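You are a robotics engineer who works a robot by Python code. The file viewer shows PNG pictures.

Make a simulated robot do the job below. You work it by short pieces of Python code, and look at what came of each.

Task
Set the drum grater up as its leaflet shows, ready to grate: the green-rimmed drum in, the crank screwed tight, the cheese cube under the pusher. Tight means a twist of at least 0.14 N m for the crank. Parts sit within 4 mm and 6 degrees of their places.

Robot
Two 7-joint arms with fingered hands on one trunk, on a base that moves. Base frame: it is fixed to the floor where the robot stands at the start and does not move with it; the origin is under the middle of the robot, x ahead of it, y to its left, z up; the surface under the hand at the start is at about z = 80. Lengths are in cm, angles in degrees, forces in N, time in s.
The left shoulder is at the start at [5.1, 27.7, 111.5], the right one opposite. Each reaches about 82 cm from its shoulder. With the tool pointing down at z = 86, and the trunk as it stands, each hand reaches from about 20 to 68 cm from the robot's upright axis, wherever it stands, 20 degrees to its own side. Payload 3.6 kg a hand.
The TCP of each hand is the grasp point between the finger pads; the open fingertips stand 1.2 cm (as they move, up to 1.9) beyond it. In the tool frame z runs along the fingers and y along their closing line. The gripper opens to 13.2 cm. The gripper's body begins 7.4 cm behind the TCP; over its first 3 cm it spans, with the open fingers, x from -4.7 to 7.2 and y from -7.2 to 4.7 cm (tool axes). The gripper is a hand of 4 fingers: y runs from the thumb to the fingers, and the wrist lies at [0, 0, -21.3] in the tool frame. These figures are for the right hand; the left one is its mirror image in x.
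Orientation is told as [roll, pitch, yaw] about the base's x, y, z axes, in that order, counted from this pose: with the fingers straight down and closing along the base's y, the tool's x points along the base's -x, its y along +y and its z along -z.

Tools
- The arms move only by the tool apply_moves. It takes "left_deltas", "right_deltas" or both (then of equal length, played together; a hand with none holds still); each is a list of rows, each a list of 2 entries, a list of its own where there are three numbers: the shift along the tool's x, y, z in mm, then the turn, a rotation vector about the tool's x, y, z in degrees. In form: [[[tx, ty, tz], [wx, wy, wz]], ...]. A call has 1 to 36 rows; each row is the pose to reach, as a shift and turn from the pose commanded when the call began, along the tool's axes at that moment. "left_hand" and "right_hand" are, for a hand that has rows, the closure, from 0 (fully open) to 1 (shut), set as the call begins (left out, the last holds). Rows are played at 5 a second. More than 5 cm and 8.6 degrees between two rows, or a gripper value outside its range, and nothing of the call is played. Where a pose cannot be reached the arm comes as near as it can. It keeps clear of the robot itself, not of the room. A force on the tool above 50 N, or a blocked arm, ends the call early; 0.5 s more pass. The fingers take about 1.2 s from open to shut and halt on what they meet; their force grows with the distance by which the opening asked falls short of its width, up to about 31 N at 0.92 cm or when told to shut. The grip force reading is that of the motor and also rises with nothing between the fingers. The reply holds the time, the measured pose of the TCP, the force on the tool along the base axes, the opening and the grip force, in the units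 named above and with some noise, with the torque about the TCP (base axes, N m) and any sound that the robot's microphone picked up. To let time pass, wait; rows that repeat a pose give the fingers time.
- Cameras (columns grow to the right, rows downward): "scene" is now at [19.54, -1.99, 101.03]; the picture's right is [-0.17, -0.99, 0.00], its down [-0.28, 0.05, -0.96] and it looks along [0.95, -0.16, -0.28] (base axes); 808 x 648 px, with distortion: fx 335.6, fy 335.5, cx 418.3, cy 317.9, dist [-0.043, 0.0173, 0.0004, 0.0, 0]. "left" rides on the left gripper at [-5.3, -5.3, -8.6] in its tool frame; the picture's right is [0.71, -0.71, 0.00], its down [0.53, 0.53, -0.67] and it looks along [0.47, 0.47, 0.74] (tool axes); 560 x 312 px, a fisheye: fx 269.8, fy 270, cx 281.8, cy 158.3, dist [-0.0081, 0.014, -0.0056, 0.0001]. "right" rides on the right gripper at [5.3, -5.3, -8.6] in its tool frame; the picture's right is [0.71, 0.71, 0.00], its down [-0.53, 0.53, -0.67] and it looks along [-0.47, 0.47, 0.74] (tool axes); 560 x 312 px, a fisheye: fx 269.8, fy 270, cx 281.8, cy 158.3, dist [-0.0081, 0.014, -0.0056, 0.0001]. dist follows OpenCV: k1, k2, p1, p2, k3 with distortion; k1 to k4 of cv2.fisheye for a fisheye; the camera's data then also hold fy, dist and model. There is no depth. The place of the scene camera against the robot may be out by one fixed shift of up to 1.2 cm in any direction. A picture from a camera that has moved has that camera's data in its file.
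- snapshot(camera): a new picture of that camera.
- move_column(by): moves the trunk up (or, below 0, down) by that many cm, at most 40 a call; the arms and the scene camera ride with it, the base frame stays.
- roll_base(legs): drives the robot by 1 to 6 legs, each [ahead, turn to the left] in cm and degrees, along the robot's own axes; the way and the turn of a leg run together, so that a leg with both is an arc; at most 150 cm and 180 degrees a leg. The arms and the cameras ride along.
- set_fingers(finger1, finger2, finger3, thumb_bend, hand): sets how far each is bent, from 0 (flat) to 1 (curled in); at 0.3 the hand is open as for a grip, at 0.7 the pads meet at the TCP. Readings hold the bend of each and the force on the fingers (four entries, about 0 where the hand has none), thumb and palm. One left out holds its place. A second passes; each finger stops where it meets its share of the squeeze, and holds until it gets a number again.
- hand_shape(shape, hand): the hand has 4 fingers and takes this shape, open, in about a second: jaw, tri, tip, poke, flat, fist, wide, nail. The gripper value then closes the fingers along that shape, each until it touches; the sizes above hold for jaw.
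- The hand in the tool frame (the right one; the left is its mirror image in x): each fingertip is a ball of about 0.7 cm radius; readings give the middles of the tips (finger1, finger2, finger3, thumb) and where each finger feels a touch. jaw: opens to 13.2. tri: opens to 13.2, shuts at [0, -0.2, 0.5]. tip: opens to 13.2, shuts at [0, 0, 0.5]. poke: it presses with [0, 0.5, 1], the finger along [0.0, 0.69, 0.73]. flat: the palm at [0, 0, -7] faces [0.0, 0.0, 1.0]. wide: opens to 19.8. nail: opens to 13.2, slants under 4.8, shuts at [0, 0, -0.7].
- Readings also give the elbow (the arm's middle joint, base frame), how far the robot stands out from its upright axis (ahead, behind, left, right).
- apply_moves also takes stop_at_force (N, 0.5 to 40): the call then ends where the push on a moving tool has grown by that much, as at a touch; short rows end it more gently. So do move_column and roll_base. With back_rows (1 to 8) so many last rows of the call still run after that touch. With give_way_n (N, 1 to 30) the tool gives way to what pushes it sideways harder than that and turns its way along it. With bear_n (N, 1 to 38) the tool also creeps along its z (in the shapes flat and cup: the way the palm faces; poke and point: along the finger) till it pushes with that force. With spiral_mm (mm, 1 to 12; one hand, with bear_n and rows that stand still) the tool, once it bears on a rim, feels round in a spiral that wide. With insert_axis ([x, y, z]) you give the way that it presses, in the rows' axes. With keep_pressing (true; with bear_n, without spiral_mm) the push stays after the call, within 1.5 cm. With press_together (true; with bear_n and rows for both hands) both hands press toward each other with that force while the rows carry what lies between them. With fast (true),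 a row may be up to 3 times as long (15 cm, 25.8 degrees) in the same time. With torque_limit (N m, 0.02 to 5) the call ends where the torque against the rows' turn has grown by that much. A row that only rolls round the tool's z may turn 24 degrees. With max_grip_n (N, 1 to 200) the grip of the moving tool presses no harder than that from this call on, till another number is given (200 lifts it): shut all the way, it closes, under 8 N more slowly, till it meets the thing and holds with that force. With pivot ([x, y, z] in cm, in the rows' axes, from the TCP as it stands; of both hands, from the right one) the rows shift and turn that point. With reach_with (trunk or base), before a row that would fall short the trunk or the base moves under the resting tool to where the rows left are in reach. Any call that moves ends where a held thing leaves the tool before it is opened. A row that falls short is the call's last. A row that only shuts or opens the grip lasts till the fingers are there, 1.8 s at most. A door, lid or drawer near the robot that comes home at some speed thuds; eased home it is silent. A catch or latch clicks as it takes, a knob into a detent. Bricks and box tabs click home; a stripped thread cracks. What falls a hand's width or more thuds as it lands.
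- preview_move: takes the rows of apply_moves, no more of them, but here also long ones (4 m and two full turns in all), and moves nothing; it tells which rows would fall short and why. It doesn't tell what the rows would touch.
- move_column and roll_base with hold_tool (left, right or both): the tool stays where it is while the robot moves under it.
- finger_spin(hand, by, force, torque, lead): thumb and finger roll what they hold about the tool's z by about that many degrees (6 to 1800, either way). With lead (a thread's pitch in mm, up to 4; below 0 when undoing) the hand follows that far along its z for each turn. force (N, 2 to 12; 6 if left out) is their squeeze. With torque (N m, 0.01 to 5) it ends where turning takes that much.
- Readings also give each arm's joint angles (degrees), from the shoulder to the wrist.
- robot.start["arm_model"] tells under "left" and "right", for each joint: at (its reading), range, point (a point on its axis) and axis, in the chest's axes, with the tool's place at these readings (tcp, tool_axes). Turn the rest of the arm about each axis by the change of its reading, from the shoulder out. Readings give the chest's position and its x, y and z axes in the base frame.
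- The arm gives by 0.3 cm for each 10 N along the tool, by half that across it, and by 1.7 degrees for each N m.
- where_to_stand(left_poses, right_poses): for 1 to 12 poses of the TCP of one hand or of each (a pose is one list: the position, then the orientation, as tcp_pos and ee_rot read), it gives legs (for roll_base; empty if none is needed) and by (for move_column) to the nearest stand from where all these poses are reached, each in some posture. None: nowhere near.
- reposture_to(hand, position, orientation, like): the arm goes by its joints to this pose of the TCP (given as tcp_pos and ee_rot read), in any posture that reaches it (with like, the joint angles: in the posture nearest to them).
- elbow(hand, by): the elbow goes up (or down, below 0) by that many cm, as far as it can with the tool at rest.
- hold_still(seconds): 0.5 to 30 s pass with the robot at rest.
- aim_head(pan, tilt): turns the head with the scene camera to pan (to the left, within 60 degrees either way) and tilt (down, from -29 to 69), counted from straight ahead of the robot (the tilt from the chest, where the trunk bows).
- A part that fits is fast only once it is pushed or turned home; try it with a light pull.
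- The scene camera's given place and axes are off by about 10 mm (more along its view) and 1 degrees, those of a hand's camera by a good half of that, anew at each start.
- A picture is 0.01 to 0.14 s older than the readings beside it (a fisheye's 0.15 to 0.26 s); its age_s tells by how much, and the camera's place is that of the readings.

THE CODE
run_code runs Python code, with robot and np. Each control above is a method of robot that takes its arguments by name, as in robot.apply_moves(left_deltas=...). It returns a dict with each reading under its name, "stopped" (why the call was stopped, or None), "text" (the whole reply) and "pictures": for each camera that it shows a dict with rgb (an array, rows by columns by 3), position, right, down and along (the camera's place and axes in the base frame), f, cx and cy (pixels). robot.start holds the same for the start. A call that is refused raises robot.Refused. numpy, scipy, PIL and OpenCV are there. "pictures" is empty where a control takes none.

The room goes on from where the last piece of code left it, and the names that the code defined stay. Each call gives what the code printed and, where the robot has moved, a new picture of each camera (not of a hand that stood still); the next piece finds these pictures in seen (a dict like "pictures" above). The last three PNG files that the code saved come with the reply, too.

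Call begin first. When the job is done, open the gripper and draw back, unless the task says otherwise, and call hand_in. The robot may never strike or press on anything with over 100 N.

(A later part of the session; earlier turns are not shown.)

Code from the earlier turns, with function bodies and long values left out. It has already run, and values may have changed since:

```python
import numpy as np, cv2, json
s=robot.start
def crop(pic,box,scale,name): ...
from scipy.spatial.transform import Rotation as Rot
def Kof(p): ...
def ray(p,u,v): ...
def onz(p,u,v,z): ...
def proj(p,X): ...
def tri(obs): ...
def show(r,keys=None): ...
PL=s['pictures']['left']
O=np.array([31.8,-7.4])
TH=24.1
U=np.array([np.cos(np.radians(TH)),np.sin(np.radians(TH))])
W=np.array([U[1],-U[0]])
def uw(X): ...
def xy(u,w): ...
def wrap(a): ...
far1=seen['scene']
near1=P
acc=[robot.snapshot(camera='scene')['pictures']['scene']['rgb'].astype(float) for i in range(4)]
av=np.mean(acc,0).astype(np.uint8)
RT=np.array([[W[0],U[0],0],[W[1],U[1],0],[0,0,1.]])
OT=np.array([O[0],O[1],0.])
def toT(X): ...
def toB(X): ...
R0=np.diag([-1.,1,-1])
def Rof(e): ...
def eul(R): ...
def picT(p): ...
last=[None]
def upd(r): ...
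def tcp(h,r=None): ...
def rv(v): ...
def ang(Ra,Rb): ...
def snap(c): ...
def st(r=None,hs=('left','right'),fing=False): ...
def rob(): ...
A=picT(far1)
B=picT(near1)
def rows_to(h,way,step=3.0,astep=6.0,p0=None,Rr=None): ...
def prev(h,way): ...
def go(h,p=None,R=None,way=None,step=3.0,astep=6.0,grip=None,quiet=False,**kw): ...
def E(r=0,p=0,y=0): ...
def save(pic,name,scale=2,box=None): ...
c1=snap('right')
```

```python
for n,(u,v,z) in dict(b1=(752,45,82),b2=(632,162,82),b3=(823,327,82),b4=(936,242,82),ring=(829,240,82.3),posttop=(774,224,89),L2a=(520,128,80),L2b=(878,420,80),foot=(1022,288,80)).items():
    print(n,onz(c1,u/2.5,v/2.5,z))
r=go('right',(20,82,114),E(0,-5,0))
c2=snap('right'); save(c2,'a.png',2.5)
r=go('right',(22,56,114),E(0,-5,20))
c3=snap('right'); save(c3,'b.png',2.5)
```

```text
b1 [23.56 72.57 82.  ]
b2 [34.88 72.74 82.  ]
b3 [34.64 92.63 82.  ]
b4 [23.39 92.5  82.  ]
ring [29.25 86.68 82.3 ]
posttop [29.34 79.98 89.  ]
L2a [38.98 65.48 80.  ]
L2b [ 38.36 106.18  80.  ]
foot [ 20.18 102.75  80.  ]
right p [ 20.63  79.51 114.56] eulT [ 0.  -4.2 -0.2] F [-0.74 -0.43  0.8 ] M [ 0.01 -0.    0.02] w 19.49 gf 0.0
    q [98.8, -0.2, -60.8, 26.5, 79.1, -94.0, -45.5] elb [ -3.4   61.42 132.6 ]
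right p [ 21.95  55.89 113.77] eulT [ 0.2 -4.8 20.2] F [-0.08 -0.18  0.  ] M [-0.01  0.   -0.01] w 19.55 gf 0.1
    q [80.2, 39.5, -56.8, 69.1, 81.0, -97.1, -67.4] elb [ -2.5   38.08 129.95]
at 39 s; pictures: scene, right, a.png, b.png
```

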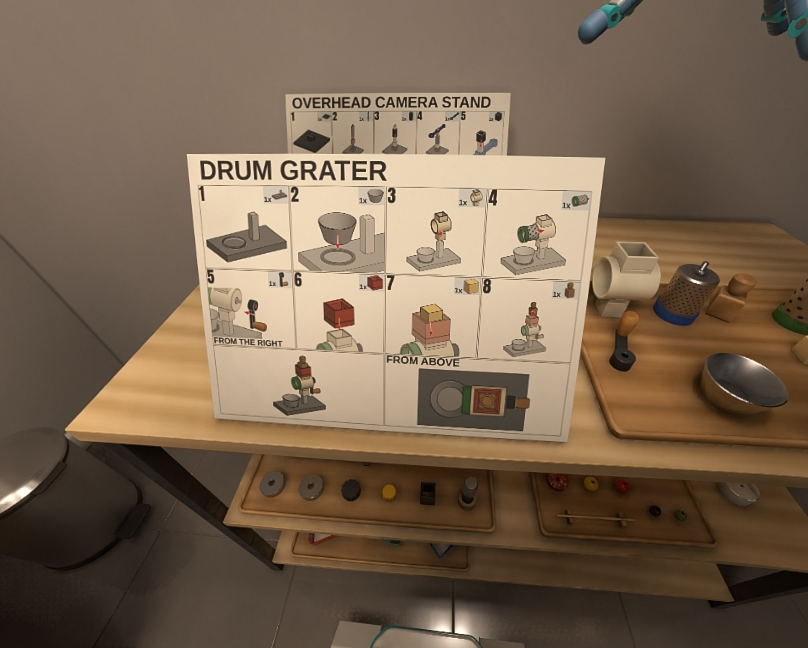

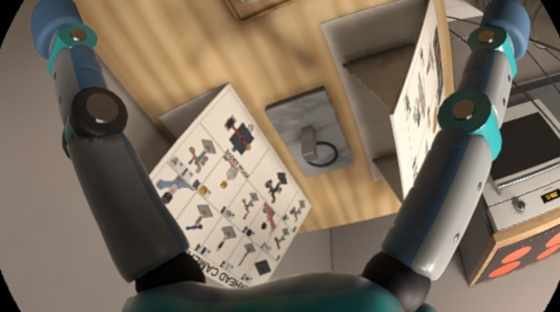

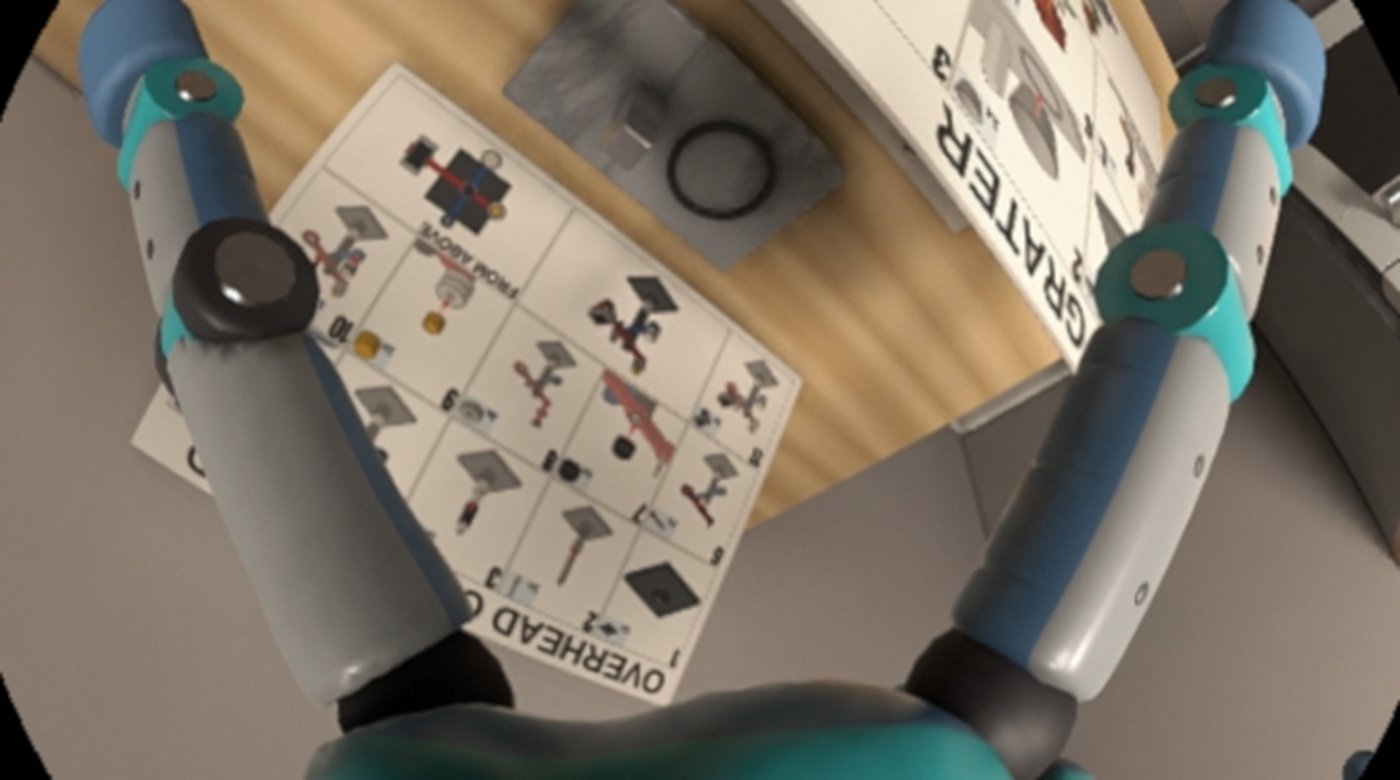

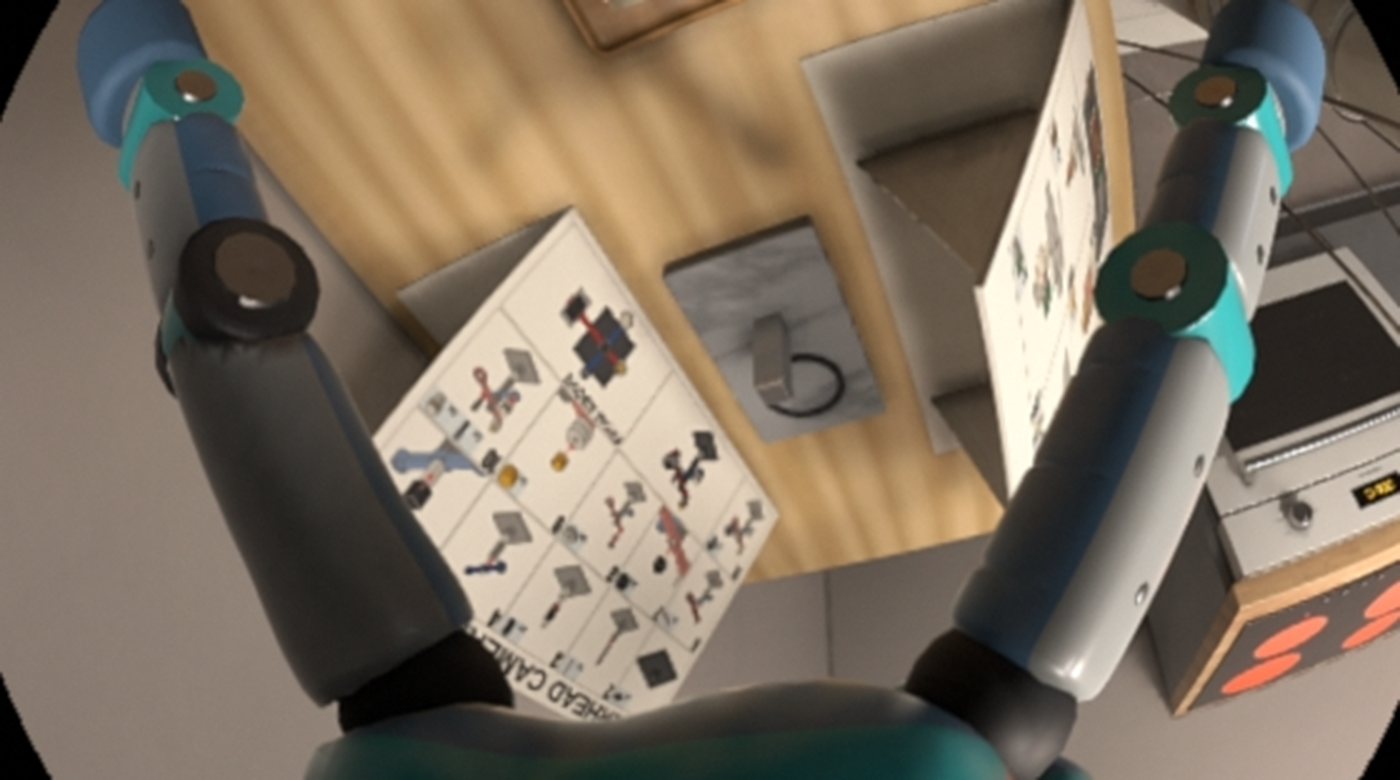

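```python
def T3(n,*obs):
    X,e=tri([(p,u/2.5,v/2.5) for p,u,v in obs]); print(n,X,e); return X
T3('b1',(c1,752,45),(c3,810,225))
T3('b2',(c1,632,162),(c2,503,92),(c3,664,275))
T3('b3',(c1,823,327),(c2,724,270),(c3,767,443))
T3('b4',(c1,936,242),(c2,845,175),(c3,885,412))
T3('ring',(c1,829,240),(c2,721,170),(c3,806,385))
T3('post',(c1,774,224),(c2,626,146),(c3,774,392))
T3('L2a',(c1,520,128),(c2,397,62),(c3,572,208))
T3('L2b',(c1,878,420),(c2,802,380),(c3,778,516))
T3('foot',(c1,1022,288),(c2,957,232),(c3,938,454))
A0=picT(s['pictures']['scene'])
print('L1 topright',tri([(A0,337,197),(B,608,149),(c3,978/2.5,288/2.5)]))
print('L2 topright',tri([(A0,461,203),(B,511,88),(c2,132/2.5,442/2.5)]))
print('L2 topleft',tri([(B,284,89),(c2,667/2.5,706/2.5)]))
```

```text
b1 [23.68 72.68 81.4 ] [0.05, 0.05]
b2 [35.34 72.95 81.06] [0.11, 0.2, 0.1]
b3 [35.   93.21 81.28] [0.11, 0.19, 0.09]
b4 [23.59 93.09 81.29] [0.16, 0.13, 0.03]
ring [29.33 87.14 81.57] [0.12, 0.18, 0.26]
post [29.52 80.24 88.62] [0.1, 0.13, 0.05]
L2a [39.1  65.47 80.03] [0.12, 0.11, 0.03]
L2b [ 38.64 106.56  79.92] [0.28, 0.23, 0.05]
foot [ 20.28 103.26  79.44] [0.08, 0.17, 0.09]
L1 topright (array([ 16.56,  62.07, 105.64]), [0.42, 0.23, 0.38])
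L2 topright (array([ 54.33,  65.86, 105.56]), [0.09, 0.28, 0.23])
L2 topleft (array([ 54.26, 107.7 , 105.  ]), [0.23, 0.23])
at 39 s; pictures: none, as the robot has not moved
```

```python
upd(robot.hand_shape(shape='jaw',hand='right'))
go('right',(8,58,120),E(0,0,0))
upd(robot.roll_base(legs=[[-32,0]])); print(rob()); st()
def chest(r=None):
    r=r or last[0]
    return toT(r['chest position']), RT.T@np.array(r['chest axes']).T
def cinfo():
    c,Rc=chest(); b=rob(); h=np.radians(b[2]); f=np.array([np.cos(h),np.sin(h)])
    print('chest ahead',round(float((c[:2]-b[:2])@f),2),'z',c[2],'tilt',round(float(np.degrees(np.arcsin(-Rc[2,0]))),1),last[0]['trunk travel left (down, up)'],last[0]['stands out'],'tcpz',last[0]['left_tcp_pos'][2],last[0]['right_tcp_pos'][2])
cinfo()
for by in (-10,-8,-6,-6,-6):
    r=upd(robot.move_column(by=by)); cinfo()
    if r['stopped']: print(r['stopped']); break
st()
```

```text
right p [  8.11  57.91 120.13] eulT [ 0.1 -0.1  0.2] F [ 0.25 -0.66  0.7 ] M [-0.01  0.04 -0.01] w 13.19 gf 0.0
    q [86.7, 52.8, -60.1, 102.0, 99.9, -101.7, -22.2] elb [ -5.24  32.96 135.18]
[-67.29  76.75  -1.  ]
left p [-20.72  99.32 122.82] eulT [ 0.   0.1 -1.1] F [-0.51  0.34 -0.2 ] M [ 0.01 -0.02  0.  ] w 13.21 gf 0.0
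    q [81.8, 54.9, -49.6, 96.5, -83.1, 111.0, -29.6] elb [-36.19 121.52 133.65]
right p [-23.51  58.26 120.08] eulT [ 0.1 -0.1 -0. ] F [-0.09  1.03  0.  ] M [-0.02  0.02 -0.03] w 13.19 gf 0.1
    q [86.7, 52.7, -60.2, 101.9, 99.9, -101.7, -22.2] elb [-36.77  33.25 135.35]
chest ahead 0.24 z 128.69 tilt 0.3 [-56.4, 11.2] [54.1, 26.1, 52.2, 49.7] tcpz 122.82 120.08
chest ahead 0.59 z 118.67 tilt 1.1 [-46.4, 21.2] [54.1, 25.6, 52.3, 49.4] tcpz 113.14 110.26
chest ahead 1.14 z 110.42 tilt 2.7 [-38.4, 29.2] [54.0, 25.0, 52.5, 49.1] tcpz 104.98 102.35
chest ahead 1.87 z 104.77 tilt 4.5 [-32.4, 35.2] [54.0, 25.0, 52.8, 49.1] tcpz 99.01 96.23
chest ahead 2.72 z 98.6 tilt 7.2 [-26.4, 41.2] [54.0, 25.2, 53.1, 49.5] tcpz 92.91 90.1
chest ahead 3.98 z 92.75 tilt 10.6 [-20.4, 47.2] [54.0, 25.2, 53.5, 49.8] tcpz 87.02 84.3
left p [-20.82  99.21  87.02] eulT [ 0.   0.  -1.2] F [-0.12 -0.27  0.  ] M [0.   0.01 0.04] w 13.21 gf 0.1
    q [87.8, 59.8, -43.1, 106.3, -80.3, 113.9, -22.3] elb [-32.8  122.4   96.42]
right p [-23.46  58.26  84.3 ] eulT [ 0.1 -0.1 -0. ] F [-0.46  0.2   0.7 ] M [ 0.03 -0.   -0.04] w 13.19 gf 0.0
    q [84.5, 50.4, -41.1, 110.8, 95.6, -115.4, -13.1] elb [-32.37  33.65  93.42]
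at 51 s; pictures: scene, right, left
```

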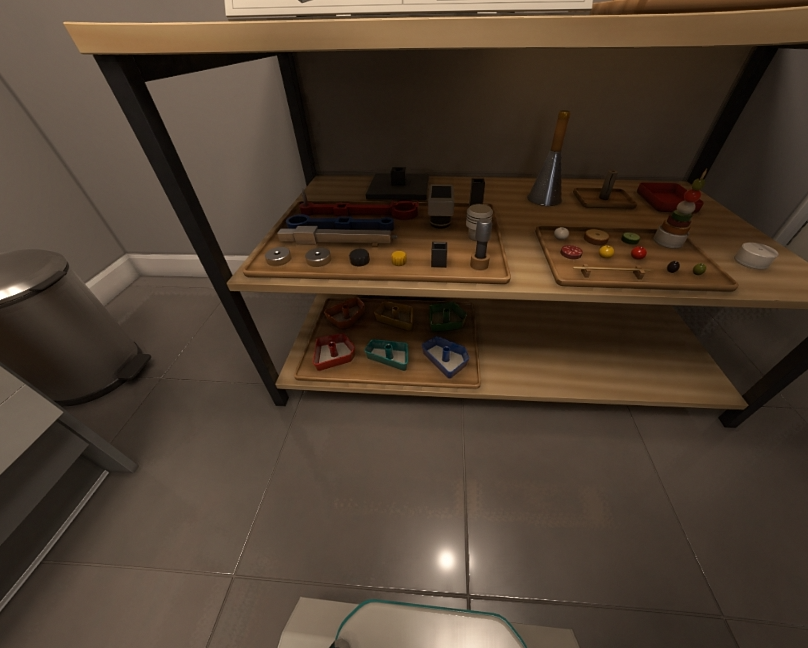

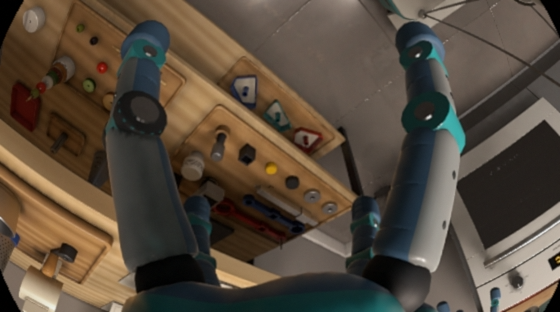

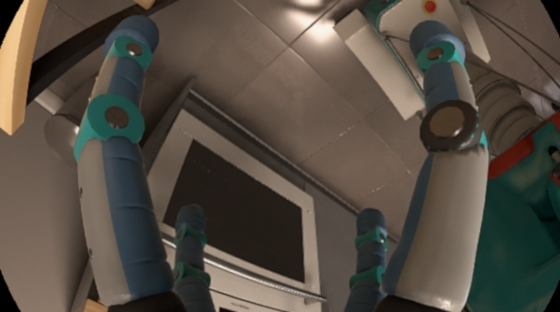

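```python
C=picT(seen['scene']); print(C['position'])
print('counter foot',onz(C,135,470,0),onz(C,106,470,0),onz(C,0,612,0))
print('leg',onz(C,283,405,0),onz(C,733,427,0))
print('low shelf',tri([(C,277,385),(A,286,524)]),tri([(C,747,405),(A,676,524)]))
print('mid shelf',tri([(C,227,283),(A,254,463),(B,222,518)]))
print('top',tri([(C,65,22),(A,169,348),(B,60,427)]))
# own base corners, relative to robot
def relpic(p,b):
    q=dict(p); Rz=rv([0,0,-b[2]]); q['position']=Rz@(p['position']-np.array([b[0],b[1],0]))
    for k in('right','down','along'): q[k]=Rz@p[k]
    return q
Cb=relpic(C,rob()); Bb=relpic(B,[-35.65,76.77,-1.0])
print('base corner',tri([(Cb,300,598),(Bb,339,621)]),tri([(Cb,573,630),(Bb,524,644)]))
print('base nose',tri([(Cb,368,601),(Bb,384,626)]))
Lb=relpic(picT(seen['left']),rob()); PLb=relpic(PL,[0.34,-0.17,-0.1])
print(tri([(Cb,300,598),(Bb,339,621),(Lb,333,27)]))
upd(robot.move_column(by=28)); cinfo()
```

```text
[-48.77  77.62  78.2 ]
counter foot [-20.31 146.43   0.  ] [-20.82 153.29   0.  ] [-44.94 152.08   0.  ]
leg [ -0.24 117.84   0.  ] [ 0.91 -1.13  0.  ]
low shelf (array([  1.94, 117.34,   6.76]), [0.99, 0.99]) (array([0.02, 0.83, 9.96]), [1.24, 1.24])
mid shelf (array([  1.39, 117.55,  40.25]), [0.93, 1.37, 0.5])
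top (array([ -0.41, 120.82,  78.32]), [0.88, 1.33, 0.55])
base corner (array([24.98, 18.9 , 16.43]), [0.02, 0.02]) (array([ 26.1 , -24.14,   2.84]), [0.16, 0.16])
base nose (array([24.7 ,  8.28, 23.04]), [0.1, 0.1])
(array([25.45, 20.7 , 10.06]), [0.18, 0.61, 0.6])
chest ahead 0.35 z 120.29 tilt 0.8 [-48.4, 19.2] [54.0, 25.0, 52.2, 48.9] tcpz 114.82 112.1
at 55 s; pictures: scene, right, left
```

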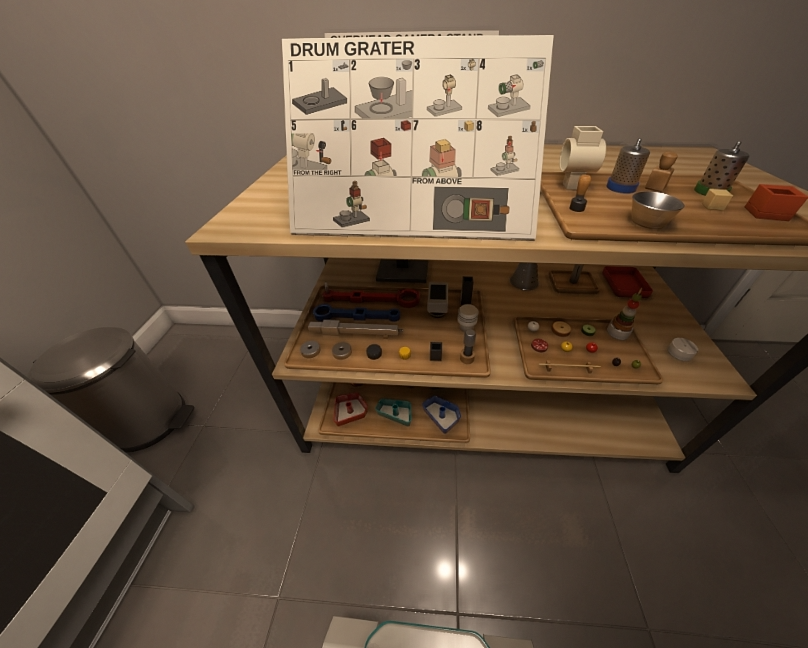

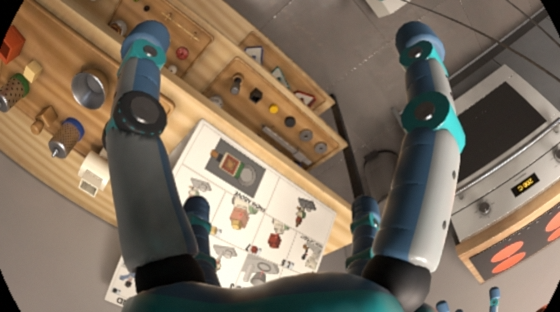

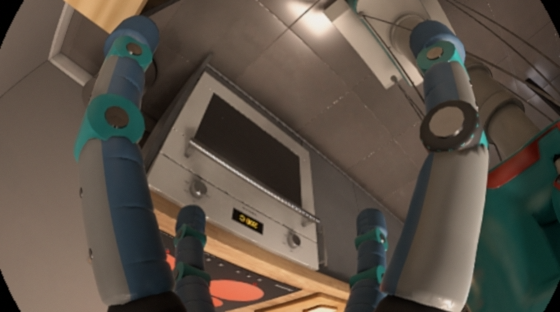

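```python
from scipy.optimize import least_squares
AM=s['arm_model']
def rodr(a,t):
    K=np.array([[0,-a[2],a[1]],[a[2],0,-a[0]],[-a[1],a[0],0]]); return np.eye(3)+np.sin(t)*K+(1-np.cos(t))*K@K
MOD={}
for h in('left','right'):
    m=AM[h]; ax=np.array(m['axis']); ax/=np.linalg.norm(ax,axis=1)[:,None]
    u_,_,vt=np.linalg.svd(np.array(m['tool_axes']).T)
    MOD[h]=dict(at=np.array(m['at']),pt=np.array(m['point']),ax=ax,tcp=np.array(m['tcp']),R=u_@vt,rng=np.array(m['range']))
def fk(h,q,ch):
    m=MOD[h]; c,Rc=ch; R=Rc.copy(); t=c.copy(); pts=[];axs=[]
    for i in range(7):
        pts.append(R@m['pt'][i]+t); axs.append(R@m['ax'][i])
        Ri=rodr(m['ax'][i],np.radians(q[i]-m['at'][i]))
        t=t+R@(m['pt'][i]-Ri@m['pt'][i]); R=R@Ri
    return R@m['tcp']+t,R@m['R'],np.array(pts),np.array(axs)
def ik(h,p,R,ch,q0,it=60,marg=3):
    m=MOD[h]; q=np.array(q0,float); lo=m['rng'][:,0]+marg; hi=m['rng'][:,1]-marg
    for k in range(it):
        pp,RR,pts,axs=fk(h,q,ch)
        e=np.r_[np.array(p)-pp,20*Rot.from_matrix(R@RR.T).as_rotvec()]
        if np.linalg.norm(e)<0.02: break
        J=np.vstack([np.cross(axs,pp-pts).T,20*axs.T])
        act=np.ones(7)
        for _ in range(2):
            Ja=J*act; dq=np.degrees(Ja.T@np.linalg.solve(Ja@Ja.T+1.0*np.eye(6),e))
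            act=act*~(((q<=lo)&(dq<0))|((q>=hi)&(dq>0)))
        dq*=min(1,15/max(1e-9,np.abs(dq).max())); q=np.clip(q+dq,lo,hi)
    return q,float(np.linalg.norm(e))
ZS=[92.75,98.6,104.77,110.42,118.67,128.69,140]; AH=[3.98,2.72,1.87,1.14,.59,.24,0.1]; TI=[10.6,7.2,4.5,2.7,1.1,.3,0]
def chest_at(x,y,th,z):
    Rz=rv([0,0,th]); return np.array([x,y,z])+Rz@np.array([np.interp(z,ZS,AH),0,0]),Rz@rv([0,np.interp(z,ZS,TI),0])
def quad(a,b,c,d,n=1.0):
    a,b,c,d=map(np.array,(a,b,c,d)); n1=int(np.linalg.norm(b-a)/n)+2; n2=int(np.linalg.norm(d-a)/n)+2
    s_,t_=np.meshgrid(np.linspace(0,1,n1),np.linspace(0,1,n2)); s_=s_.reshape(-1,1);t_=t_.reshape(-1,1)
    return (1-s_)*(1-t_)*a+s_*(1-t_)*b+s_*t_*c+(1-s_)*t_*d
from scipy.spatial import cKDTree
OBS=np.vstack([quad((2,62,80),(2,103.5,80),(16.7,103.5,106),(16.7,62,106)),quad((39,65.3,80),(38.6,107,80),(54,107.5,106),(54.4,65.5,106)),
 quad((2,70,80),(20,70,80),(14,70,101),(14,70,101)),quad((2,95,80),(20,95,80),(14,95,101),(14,95,101)),
 quad((0,0,80),(0,119,80),(62,119,80),(62,0,80)),quad((62,0,80),(62,160,80),(62,160,150),(62,0,150),2),quad((-20,142,91),(-100,142,91),(-100,170,91),(-20,170,91),2)])
KD=cKDTree(OBS)
CAMP={'right':np.array([5.3,-5.3,-8.6]),'left':np.array([-5.3,-5.3,-8.6])}
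def clear(h,q,ch,fr=5.0):
    p,R,pts,_=fk(h,q,ch); sh,el,wr=pts[1],pts[3],pts[5]; t=np.linspace(0,1,12)[:,None]
    d=lambda X:KD.query(X)[0].min()
    fg=np.array([p+R@np.array([a*fr,b*fr,z]) for a,b in((1,0),(0,1),(-1,0),(0,-1)) for z in(0.5,-3,-6)])
    return dict(up=d(sh+(el-sh)*t)-6.5,fore=d(el+(wr-el)*t)-5,hand=d(wr+(p-R[:,2]*9-wr)*t)-4.7,cam=d([p+R@CAMP[h],p+R@(CAMP[h]*[1.3,1.3,1.2])])-2.5,fing=d(fg)-1)
def cl(h,fr=5.0):
    return {k:round(float(v),1) for k,v in clear(h,last[0][h+'_joint angles'],chest(),fr).items()}
for h in('left','right'):
    p,R,pts,_=fk(h,last[0][h+'_joint angles'],chest()); print(p,tcp(h)[0],ang(R,tcp(h)[1]),pts[3],toT(last[0][h+'_elbow']),cl(h))
CAMR={}
for h in('left','right'):
    pc=picT(s['pictures'][h]); p,R=tcp(h,s); print(R.T@(pc['position']-p)); CAMR[h]=R.T@np.array([pc['right'],pc['down'],pc['along']]).T; print(np.round(CAMR[h],4).tolist())
def sols(h,p,R,ch,n=25,fr=5.0,seed=0):
    rg=np.random.default_rng(seed); m=MOD[h]; out=[]
    for i in range(n):
        q0=m['at']+rg.normal(size=7)*[35,35,50,30,60,50,90] if i else m['at']
        q,e=ik(h,p,R,ch,np.clip(q0,m['rng'][:,0]+4,m['rng'][:,1]-4))
        if e<0.1: out.append((q,clear(h,q,ch,fr),fk(h,q,ch)[2][3]))
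    return out
def psols(o,k=5):
    o=sorted(o,key=lambda a:-min(a[1]['up'],a[1]['fore']))
    print(len(o),'solutions')
    for q,c,e in o[:k]: print('  ',np.round(q).astype(int),{a:round(float(b),1) for a,b in c.items()},'elb',np.round(e))
def Rz_axis(z,roll=0,xref=(-1,0,0)):
    z=np.array(z,float);z/=np.linalg.norm(z);x=np.array(xref,float);x-=z*(x@z);x/=np.linalg.norm(x)
    return np.array([x,np.cross(z,x),z]).T@rv([0,0,roll])
for zc in(100,108,115):
    ch=chest_at(-28,86,0,zc); print('chest z',zc)
    psols(sols('left',(29.4,85,92),Rz_axis((0,-1,0)),ch),3)
    psols(sols('left',(29.4,93,92),Rz_axis((0,-1,0)),ch),3)
    psols(sols('right',(29.4,75,92),Rz_axis((0,1,0)),ch),3)
```

```text
[-21.03  99.17 114.9 ] [-20.81  99.17 114.82] 0.03396858480830223 [-36.13 121.32 125.32] [-36.13 121.84 125.23] {'up': 33.6, 'fore': 35.1, 'hand': 36.9, 'cam': 33.9, 'fing': 31.6}
[-23.82  58.3  112.17] [-23.55  58.37 112.1 ] 0.07570920999362643 [-35.77  34.76 121.36] [-35.33  34.66 121.69] {'up': 48.2, 'fore': 44.2, 'hand': 38.3, 'cam': 45.5, 'fing': 32.9}
[-5.22 -5.19 -8.51]
[[0.7068, 0.5265, 0.4724], [-0.7074, 0.5237, 0.4746], [0.0025, -0.6697, 0.7427]]
[ 5.4  -5.37 -8.57]
[[0.7073, -0.5247, -0.4736], [0.7069, 0.5273, 0.4716], [0.0023, -0.6683, 0.7438]]
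chest z 100
22 solutions
   [  89   42  -91   71   25   47 -116] {'up': 14.3, 'fore': 7.0, 'hand': 7.3, 'cam': 9.2, 'fing': 6.0} elb [  8. 124. 101.]
   [ 74  39 -63  71 -11  45 -93] {'up': 8.4, 'fore': 7.0, 'hand': 7.3, 'cam': 9.2, 'fing': 6.0} elb [  7. 125.  94.]
   [  81   41  -76   71    7   45 -104] {'up': 11.6, 'fore': 7.0, 'hand': 7.3, 'cam': 9.2, 'fing': 6.0} elb [  8. 125.  97.]
22 solutions
   [ 67  46 -53  73 -18  54 -89] {'up': 9.2, 'fore': 7.0, 'hand': 7.3, 'cam': 9.2, 'fing': 6.0} elb [  4. 129.  92.]
   [  87   52  -91   73   22   55 -114] {'up': 15.6, 'fore': 7.0, 'hand': 7.3, 'cam': 9.2, 'fing': 6.0} elb [  6. 129. 101.]
   [  80   51  -79   73   10   53 -107] {'up': 13.9, 'fore': 7.0, 'hand': 7.3, 'cam': 9.2, 'fing': 6.0} elb [  6. 129.  99.]
24 solutions
   [ 103   50 -125   72 -130  -70 -129] {'up': 12.7, 'fore': 7.0, 'hand': 7.3, 'cam': 2.6, 'fing': 6.0} elb [  7.  45. 108.]
   [ 64  49 -50  72 161 -59 -88] {'up': 5.6, 'fore': 7.0, 'hand': 7.3, 'cam': 2.6, 'fing': 6.0} elb [ 3. 41. 92.]
   [ 64  48 -49  72 160 -59 -88] {'up': 5.4, 'fore': 6.9, 'hand': 7.3, 'cam': 2.6, 'fing': 6.0} elb [ 3. 41. 92.]
chest z 108
22 solutions
   [  65   29  -61   58  -15   53 -100] {'up': 10.9, 'fore': 7.0, 'hand': 7.3, 'cam': 9.2, 'fing': 6.0} elb [  5. 121.  97.]
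   [  72   32  -76   58    4   52 -110] {'up': 12.7, 'fore': 7.0, 'hand': 7.3, 'cam': 9.2, 'fing': 6.0} elb [  6. 122. 100.]
   [ 62  28 -54  57 -24  54 -96] {'up': 9.5, 'fore': 7.0, 'hand': 7.3, 'cam': 9.2, 'fing': 6.0} elb [  5. 121.  96.]
22 solutions
   [ 55  33 -42  60 -33  64 -91] {'up': 8.9, 'fore': 7.0, 'hand': 7.3, 'cam': 9.2, 'fing': 6.0} elb [  3. 125.  94.]
   [ 56  33 -43  60 -32  63 -92] {'up': 9.1, 'fore': 7.0, 'hand': 7.3, 'cam': 9.2, 'fing': 6.0} elb [  3. 125.  94.]
   [  76   42  -91   60   20   61 -119] {'up': 17.5, 'fore': 7.0, 'hand': 7.3, 'cam': 9.2, 'fing': 6.0} elb [  6. 126. 104.]
24 solutions
   [ 56  39 -47  59 155 -66 -95] {'up': 9.2, 'fore': 7.0, 'hand': 7.3, 'cam': 2.6, 'fing': 6.0} elb [ 2. 45. 96.]
   [ 54  36 -40  59 148 -68 -92] {'up': 8.0, 'fore': 7.0, 'hand': 7.3, 'cam': 2.6, 'fing': 6.0} elb [ 2. 45. 95.]
   [  80   45 -101   59 -151  -67 -123] {'up': 13.1, 'fore': 7.0, 'hand': 7.3, 'cam': 2.6, 'fing': 6.0} elb [  6.  45. 106.]
chest z 115
20 solutions
   [  66   21  -76   39    2   63 -115] {'up': 9.7, 'fore': 4.2, 'hand': 7.3, 'cam': 9.2, 'fing': 6.0} elb [  5. 117. 103.]
   [  61   19  -59   38  -18   63 -108] {'up': 9.3, 'fore': 4.1, 'hand': 7.3, 'cam': 9.2, 'fing': 6.0} elb [  4. 117. 101.]
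   [  70   22  -90   39   18   63 -121] {'up': 9.5, 'fore': 4.1, 'hand': 7.3, 'cam': 9.2, 'fing': 6.0} elb [  6. 117. 105.]
21 solutions
   [ 49  11  -1  42 -76  85 -93] {'up': 9.2, 'fore': 7.0, 'hand': 7.3, 'cam': 9.2, 'fing': 6.0} elb [  1. 116.  96.]
   [  54   25  -42   42  -34   72 -102] {'up': 13.2, 'fore': 7.0, 'hand': 7.3, 'cam': 9.2, 'fing': 6.0} elb [  2. 121. 100.]
   [ 49  12  -4  42 -73  84 -93] {'up': 9.5, 'fore': 7.0, 'hand': 7.3, 'cam': 9.2, 'fing': 6.0} elb [  1. 117.  96.]
24 solutions
   [  56   31  -55   41  161  -74 -107] {'up': 10.4, 'fore': 6.5, 'hand': 7.3, 'cam': 2.6, 'fing': 6.0} elb [  3.  48. 101.]
   [  55   30  -52   41  158  -74 -106] {'up': 10.3, 'fore': 6.4, 'hand': 7.3, 'cam': 2.6, 'fing': 6.0} elb [  2.  49. 101.]
   [  55   30  -51   41  157  -75 -106] {'up': 10.2, 'fore': 6.4, 'hand': 7.3, 'cam': 2.6, 'fing': 6.0} elb [  2.  49. 101.]
at 55 s; pictures: none, as the robot has not moved
```

```python
def path_check(h,way,q0=None,ch=None,fr=5.0,p0=None,R0_=None,verbose=True):
    ch=ch or chest(); q=np.array(q0 if q0 is not None else last[0][h+'_joint angles'],float)
    pa,Ra=fk(h,q,ch)[:2]; worst={};emax=0
    for pb,Rb in way:
        pb=pa if pb is None else np.array(pb,float); Rb=Ra if Rb is None else Rb
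        n=max(1,int(np.ceil(max(np.linalg.norm(pb-pa)/3,ang(Ra,Rb)/8)))); w=Rot.from_matrix(Ra.T@Rb).as_rotvec()
        for i in range(1,n+1):
            q,e=ik(h,pa+(pb-pa)*i/n,Ra@Rot.from_rotvec(w*i/n).as_matrix(),ch,q,marg=0.5); emax=max(emax,e)
            for k,v in clear(h,q,ch,fr).items(): worst[k]=min(worst.get(k,99),round(float(v),1))
        pa,Ra=pb,Rb
    if verbose: print('path err',round(emax,2),worst,'q',np.round(q))
    return emax,worst,q
def look(h,cpos_dist,target,R):
    al=R@CAMR[h][:,2]; return np.array(target)-al*cpos_dist-R@CAMP[h]
def plan_views(h,n,seed):
    rg=np.random.default_rng(seed); sg=1 if h=='right' else -1; out=[]; ch=chest(); q=np.array(last[0][h+'_joint angles']); Rp=tcp(h)[1]; b=rob()
    tries=0
    while len(out)<n and tries<1500:
        tries+=1
        nrm=rv([0,0,rg.uniform(-35,35)])@rv([0,rg.uniform(-15,30),0])@np.array([.87,0,-.49])
        x=np.cross([0,0,-1],nrm);x/=np.linalg.norm(x); Rc=np.array([x,np.cross(nrm,x),nrm]).T@rv([0,0,rg.uniform(-180,180)])
        R=Rc@CAMR[h].T; u_,_,vt=np.linalg.svd(R);R=u_@vt
        if not 30<ang(R,Rp)<85: continue
        p=look(h,rg.uniform(22,30),(10,83+rg.uniform(-6,6),94),R)
        if (p-21.3*R[:,2])[0]<b[0]+30: continue
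        e,w,q2=path_check(h,[(p,R)],q0=q,fr=10.5,verbose=False)
        if e<0.1 and min(w.values())>4: out.append((p,R)); q=q2; Rp=R
    return out
go('left',(-35,118,118),E(0,0,20))
upd(robot.roll_base(legs=[[5,0]])); print(rob())
upd(robot.hand_shape(shape='wide',hand='right'))
vw=plan_views('right',12,1); print(len(vw))
for p,R in vw: print(p,eul(R))
```

```text
left p [-35.26 117.97 118.29] eulT [-0.1  0.1 19.9] F [-0.18  0.08  0.7 ] M [-0.02  0.03 -0.02] w 13.21 gf 0.1
    q [77.4, 105.5, -50.7, 120.6, -62.0, 101.9, -29.5] elb [-58.16 134.11 132.54]
[-62.2   76.99  -1.2 ]
12
[-4.26 81.73 99.68] [-46.32 -39.45  30.86]
[-1.58 79.48 98.78] [ 17.3  -18.13 -43.89]
[ -0.52  81.19 100.18] [ 30.87  16.39 -70.08]
[  1.91  87.87 100.89] [  33.44   47.49 -115.76]
[ -0.55  85.91 102.5 ] [  16.89   74.   -108.75]
[  0.32  84.83 103.45] [-59.2   72.76 137.11]
[  1.46  86.54 108.97] [  -6.22   51.95 -144.17]
[ -1.83  85.79 103.83] [ 28.05  28.15 -98.69]
[ 0.31 88.98 99.09] [ 57.88  69.69 -95.97]
[  0.36  78.22 103.65] [ 19.92  33.06 -86.52]
[ -3.35  88.62 103.36] [  14.15   84.77 -156.99]
[ -4.37  80.5  101.69] [ 56.68  68.08 -58.12]
at 60 s; pictures: scene, right, left
```

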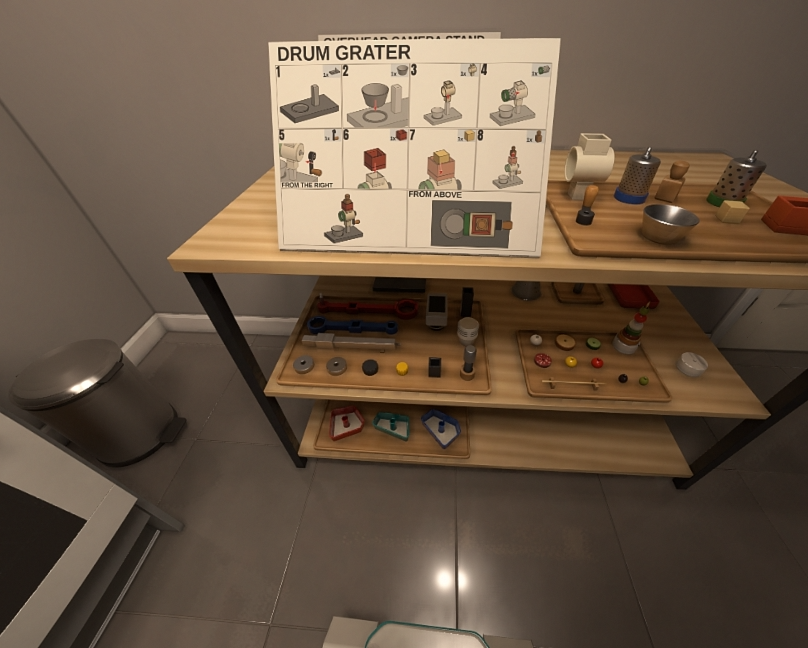

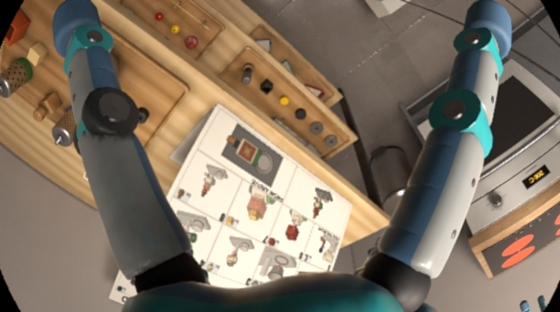

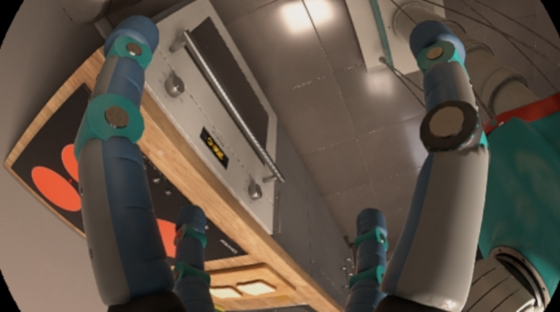

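```python
def plan_views(h,n,seed):
    rg=np.random.default_rng(seed); out=[]; ch=chest(); q=np.array(last[0][h+'_joint angles']); Rp=tcp(h)[1]; b=rob()
    tries=0
    while len(out)<n and tries<3000:
        tries+=1
        nrm=rv([0,0,rg.uniform(-35,35)])@rv([0,rg.uniform(-15,30),0])@np.array([.87,0,-.49])
        x=np.cross([0,0,-1],nrm);x/=np.linalg.norm(x); Rc=np.array([x,np.cross(nrm,x),nrm]).T@rv([0,0,rg.uniform(-180,180)])
        R=Rc@CAMR[h].T; u_,_,vt=np.linalg.svd(R);R=u_@vt
        if not 35<ang(R,Rp)<90 or R[0,2]<0.1: continue
        p=look(h,rg.uniform(24,32),(10,83+rg.uniform(-6,6),94),R)
        if (p-21.3*R[:,2])[0]<b[0]+30: continue
        e,w,q2=path_check(h,[(p,R)],q0=q,fr=10.5,verbose=False)
        if e<0.1 and min(w.values())>5.5: out.append((p,R)); q=q2; Rp=R
    return out
def hsnap(h,n=3):
    # still picture with averaged pose readings
    ps=[];Rs=[];ims=[]
    for i in range(n):
        r=upd(robot.hold_still(seconds=0.5)); p,R=tcp(h,r); ps.append(p);Rs.append(R)
        pc=snap(h); ims.append(pc['rgb'].astype(np.float32))
    pc=dict(pc); pc['rgb']=np.clip(np.mean(ims,0)+.5,0,255).astype(np.uint8); pc['tp']=np.mean(ps,0); pc['tR']=Rot.from_matrix(np.array(Rs)).mean().as_matrix(); pc['h']=h
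    pc['sd']=np.std(ps,0)
    return fixcam(pc)
CAL={h:dict(p=CAMP[h].copy(),R=None) for h in CAMP}
def nomR(h):
    sg=1 if h=='right' else -1; c,s_=np.cos(np.radians(42)),np.sin(np.radians(42)); k=np.sqrt(.5)
    return np.array([[k,sg*k,0],[-sg*k*c,k*c,-s_],[-sg*k*s_,k*s_,c]]).T
for h in CAL: CAL[h]['R']=nomR(h); print(ang(CAL[h]['R'],CAMR[h]))
def fixcam(pc):
    c=CAL[pc['h']]; pc['position']=pc['tp']+pc['tR']@c['p']; M=pc['tR']@c['R']; pc['right'],pc['down'],pc['along']=M.T
    return pc
vw=plan_views('right',11,2); print(len(vw))
calv={'right':[],'left':[]}
for p,R in vw:
    e,w,q=path_check('right',[(p,R)],fr=10.5,verbose=False)
    if e>0.2 or min(w.values())<4.5: print('skip',e,w); continue
    r=go('right',p,R,quiet=True)
    calv['right'].append(hsnap('right')); print(tcp('right')[0],eul(R),last[0]['right_joint angles'],calv['right'][-1]['sd'],min(cl('right',10.5).values()))
def sheet(ps,name,cols=3,sc=1):
    ims=[p['rgb'] if isinstance(p,dict) else p for p in ps]
    while len(ims)%cols: ims.append(ims[0]*0)
    im=np.vstack([np.hstack(ims[i:i+cols]) for i in range(0,len(ims),cols)]); save(im,name,sc)
sheet(calv['right'],'a.png')
```

```text
0.14421478913821256
0.1487246416735926
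11
[-3.2  81.08 99.48] [ 29.72  -2.84 -41.62] [78.0, 15.6, -59.8, 65.7, 64.0, -67.7, 12.3] [0. 0. 0.] 6.4
[ -6.45  94.   100.5 ] [ 55.81  40.2  -96.17] [65.2, -8.6, -59.4, 67.9, -5.3, -67.7, 113.8] [0. 0. 0.] 13.6
[ -0.88  79.12 105.75] [-73.56  68.06 151.5 ] [46.6, 19.4, -39.9, 86.8, 33.2, -22.9, 123.0] [0.   0.01 0.  ] 6.3
[ -1.09  79.61 107.9 ] [-76.21  44.6  108.08] [39.6, -8.7, -28.4, 89.5, -28.2, -53.1, 168.5] [0.   0.01 0.  ] 11.2
[ -1.    78.26 110.21] [ -49.87   64.64 -177.62] [59.2, 28.5, -43.8, 86.2, 63.3, -32.7, 108.2] [0.01 0.01 0.  ] 8.1
[-4.43 78.31 99.45] [-130.58   56.14   90.41] [28.1, 4.6, -35.8, 73.5, 30.0, 19.5, 106.2] [0.01 0.   0.  ] 6.0
[ -1.04  78.59 109.8 ] [-67.27  23.1   66.6 ] [72.6, -7.8, -52.3, 60.3, 157.2, 97.6, 54.2] [0.   0.01 0.  ] 11.3
[ -1.15  78.84 108.4 ] [-78.64 -10.84  57.53] [75.1, -7.4, -58.5, 57.4, 162.8, 98.3, 65.2] [0. 0. 0.] 10.6
[ -4.2   74.19 100.71] [-115.4    35.71  101.39] [51.8, 26.1, -78.7, 82.5, 106.0, 55.5, 91.9] [0. 0. 0.] 5.8
[ -0.31  90.6  104.89] [   8.65   63.88 -155.92] [60.4, -8.6, -41.8, 66.4, -12.1, -56.0, 147.5] [0.   0.01 0.  ] 9.7
skip 9.867334237147872 {'up': 35.9, 'fore': 28.4, 'hand': 18.2, 'cam': 22.9, 'fing': 9.8}
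at 106 s; pictures: scene, right, a.png
```

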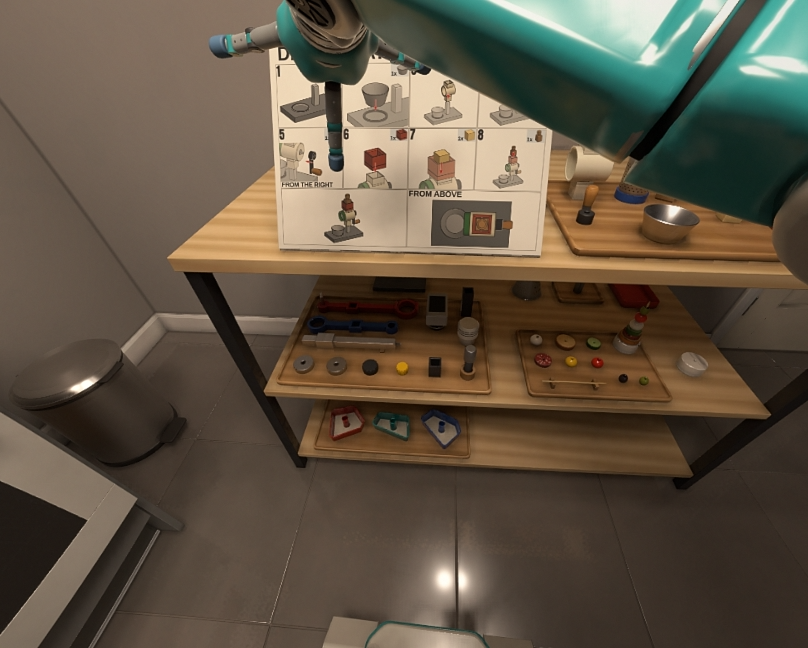

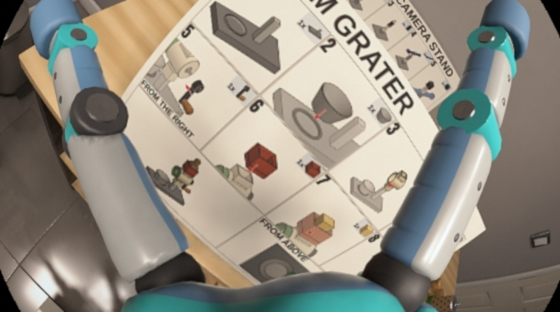

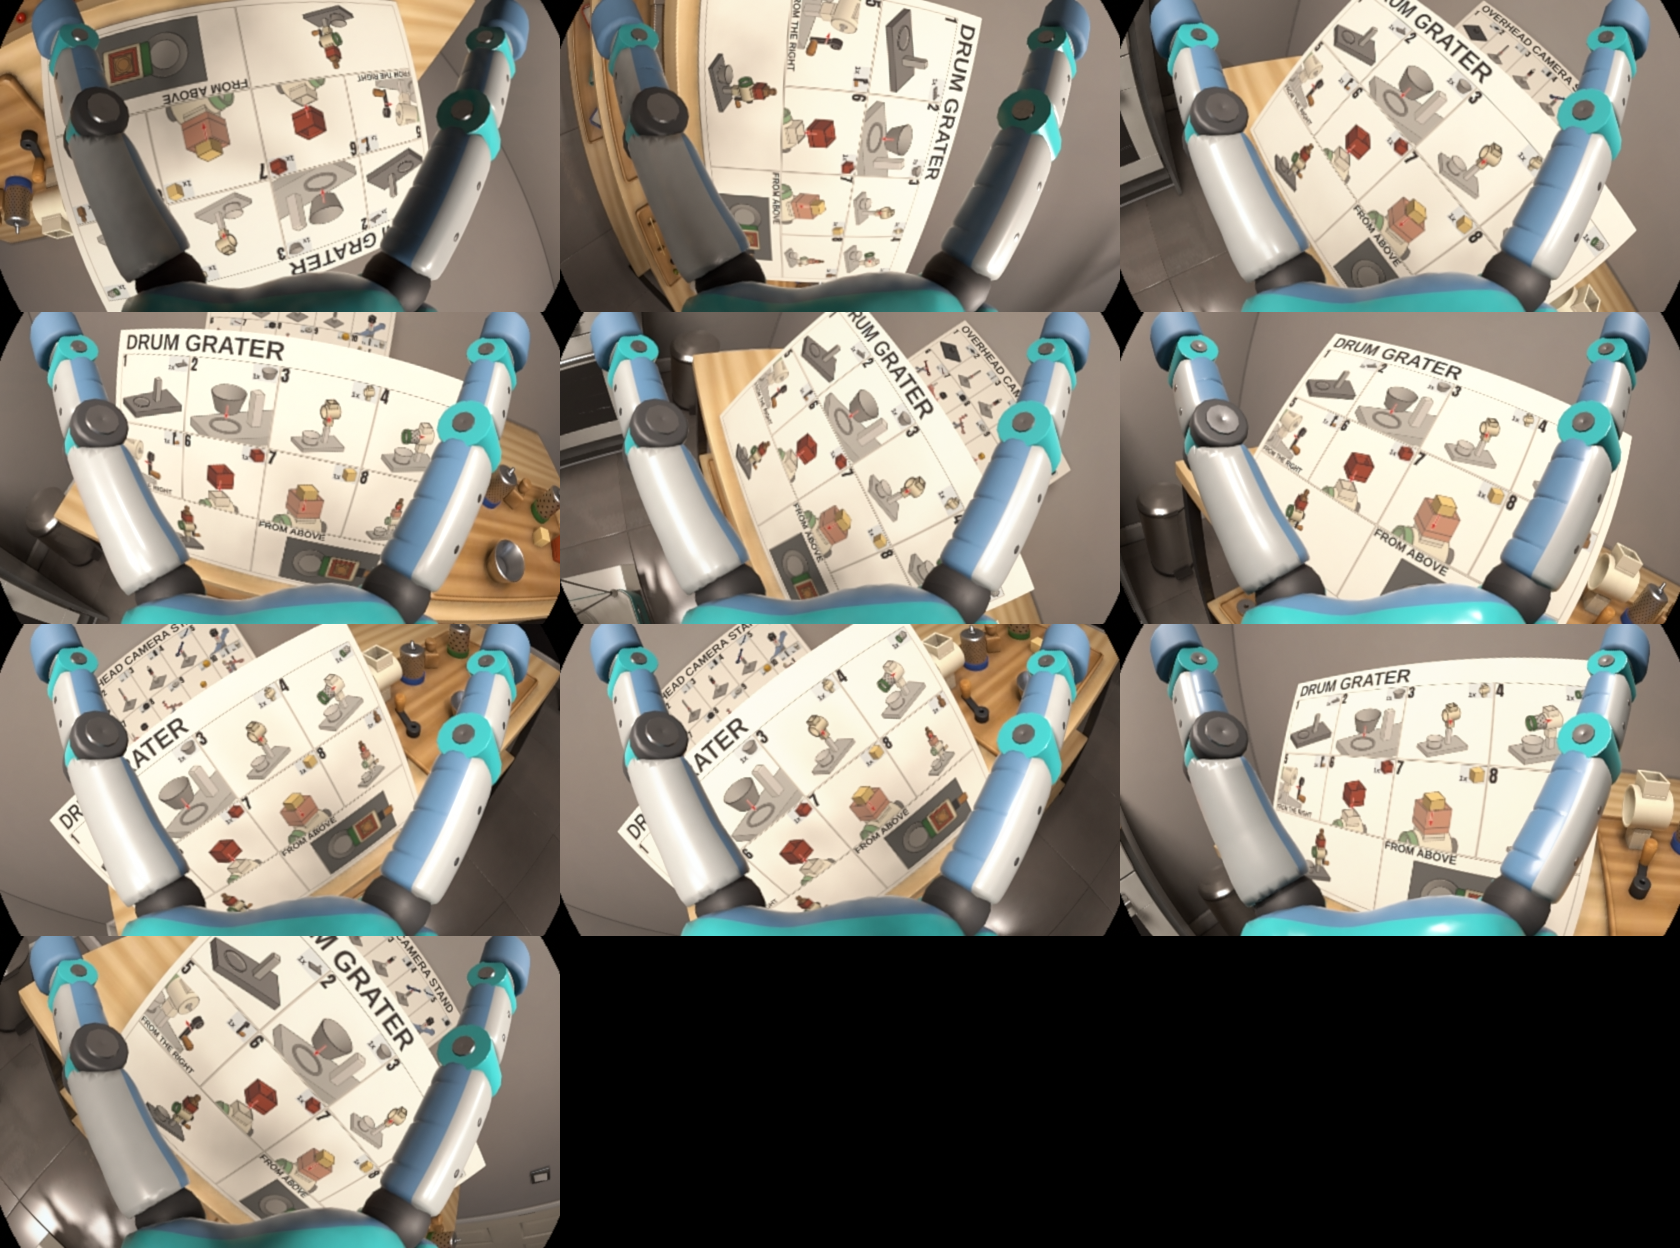

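```python
e,w,q=path_check('right',[((-8,80,108),E(30,10,-60)),((-22,50,114),E(0,0,0))],fr=10.5)
if e<0.2 and min(w.values())>4.5:
    go('right',way=[((-8,80,108),E(30,10,-60)),((-22,50,114),E(0,0,0))],step=4,astep=8)
    upd(robot.hand_shape(shape='jaw',hand='right'))
    upd(robot.hand_shape(shape='wide',hand='left'))
    go('left',(-16,100,114),E(0,-10,0))
    vw=plan_views('left',10,5); print(len(vw))
    for p,R in vw:
        e,w,q=path_check('left',[(p,R)],fr=10.5,verbose=False)
        if e>0.2 or min(w.values())<4.5: print('skip',e,w); continue
        r=go('left',p,R,quiet=True)
        calv['left'].append(hsnap('left',2)); print(tcp('left')[0],eul(R),last[0]['left_joint angles'],min(cl('left',10.5).values()))
    sheet(calv['left'],'a.png')
```

```text
path err 0.0 {'up': 34.8, 'fore': 29.7, 'hand': 18.7, 'cam': 23.2, 'fing': 9.9} q [  79.   66.  -50.  111.  103. -107.  -27.]
right p [-21.83  49.95 114.28] eulT [-0.3 -0.1  0.1] F [-0.16 -0.37 -0.3 ] M [-0.   -0.01  0.03] w 19.61 gf 0.0
    q [84.3, 68.9, -56.2, 111.3, 105.5, -103.2, -27.7] elb [-37.49  26.85 128.59]
left p [-16.03  99.91 114.02] eulT [-0.1 -9.9 -0.2] F [ 0.24  0.55 -0.6 ] M [-0.01  0.03  0.01] w 19.61 gf 0.0
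    q [84.3, 63.6, -56.2, 108.5, -85.7, 99.3, -25.6] elb [-33.27 124.64 127.79]
10
[  1.6   74.37 105.6 ] [-76.8  -47.77  97.62] [91.8, 1.3, -98.0, 59.2, -161.3, 88.8, 64.6] 6.9
[ -3.13  85.82 106.41] [-65.98  10.77 110.37] [96.6, 30.2, -96.6, 99.4, -147.3, 91.4, 127.7] 13.9
[ -2.3   86.66 102.59] [-50.67  24.99 160.95] [91.5, 11.5, -86.7, 61.3, -131.8, 105.6, 149.5] 8.1
[  0.02  80.93 105.65] [-61.01  -9.69 127.18] [97.9, -0.8, -92.0, 42.3, -130.2, 98.2, 115.0] 6.7
[ -4.82  78.05 101.66] [-111.18  -40.31  107.89] [96.6, -1.4, -130.0, 77.6, -164.2, 105.2, 107.0] 10.0
[  0.9   80.99 106.8 ] [-67.49 -13.22 127.36] [100.9, -0.1, -100.6, 46.6, -130.1, 96.3, 98.2] 6.3
[ -0.09  82.89 105.35] [-80.55 -53.23  74.18] [119.7, 11.8, -144.2, 98.9, -164.1, 71.1, 109.7] 9.4
[  1.56  83.   103.25] [-57.58   9.27 124.41] [105.8, 13.1, -110.4, 68.5, -120.2, 78.4, 128.3] 6.2
[ -2.49  77.47 103.84] [-96.97 -58.89  96.56] [108.7, 4.5, -131.0, 87.7, -158.2, 89.6, 89.9] 9.6
[ -1.23  84.71 107.43] [-68.02  -5.65 120.74] [103.5, 16.5, -102.7, 78.3, -132.4, 96.4, 115.2] 9.8
at 154 s; pictures: scene, right, left, a.png
```

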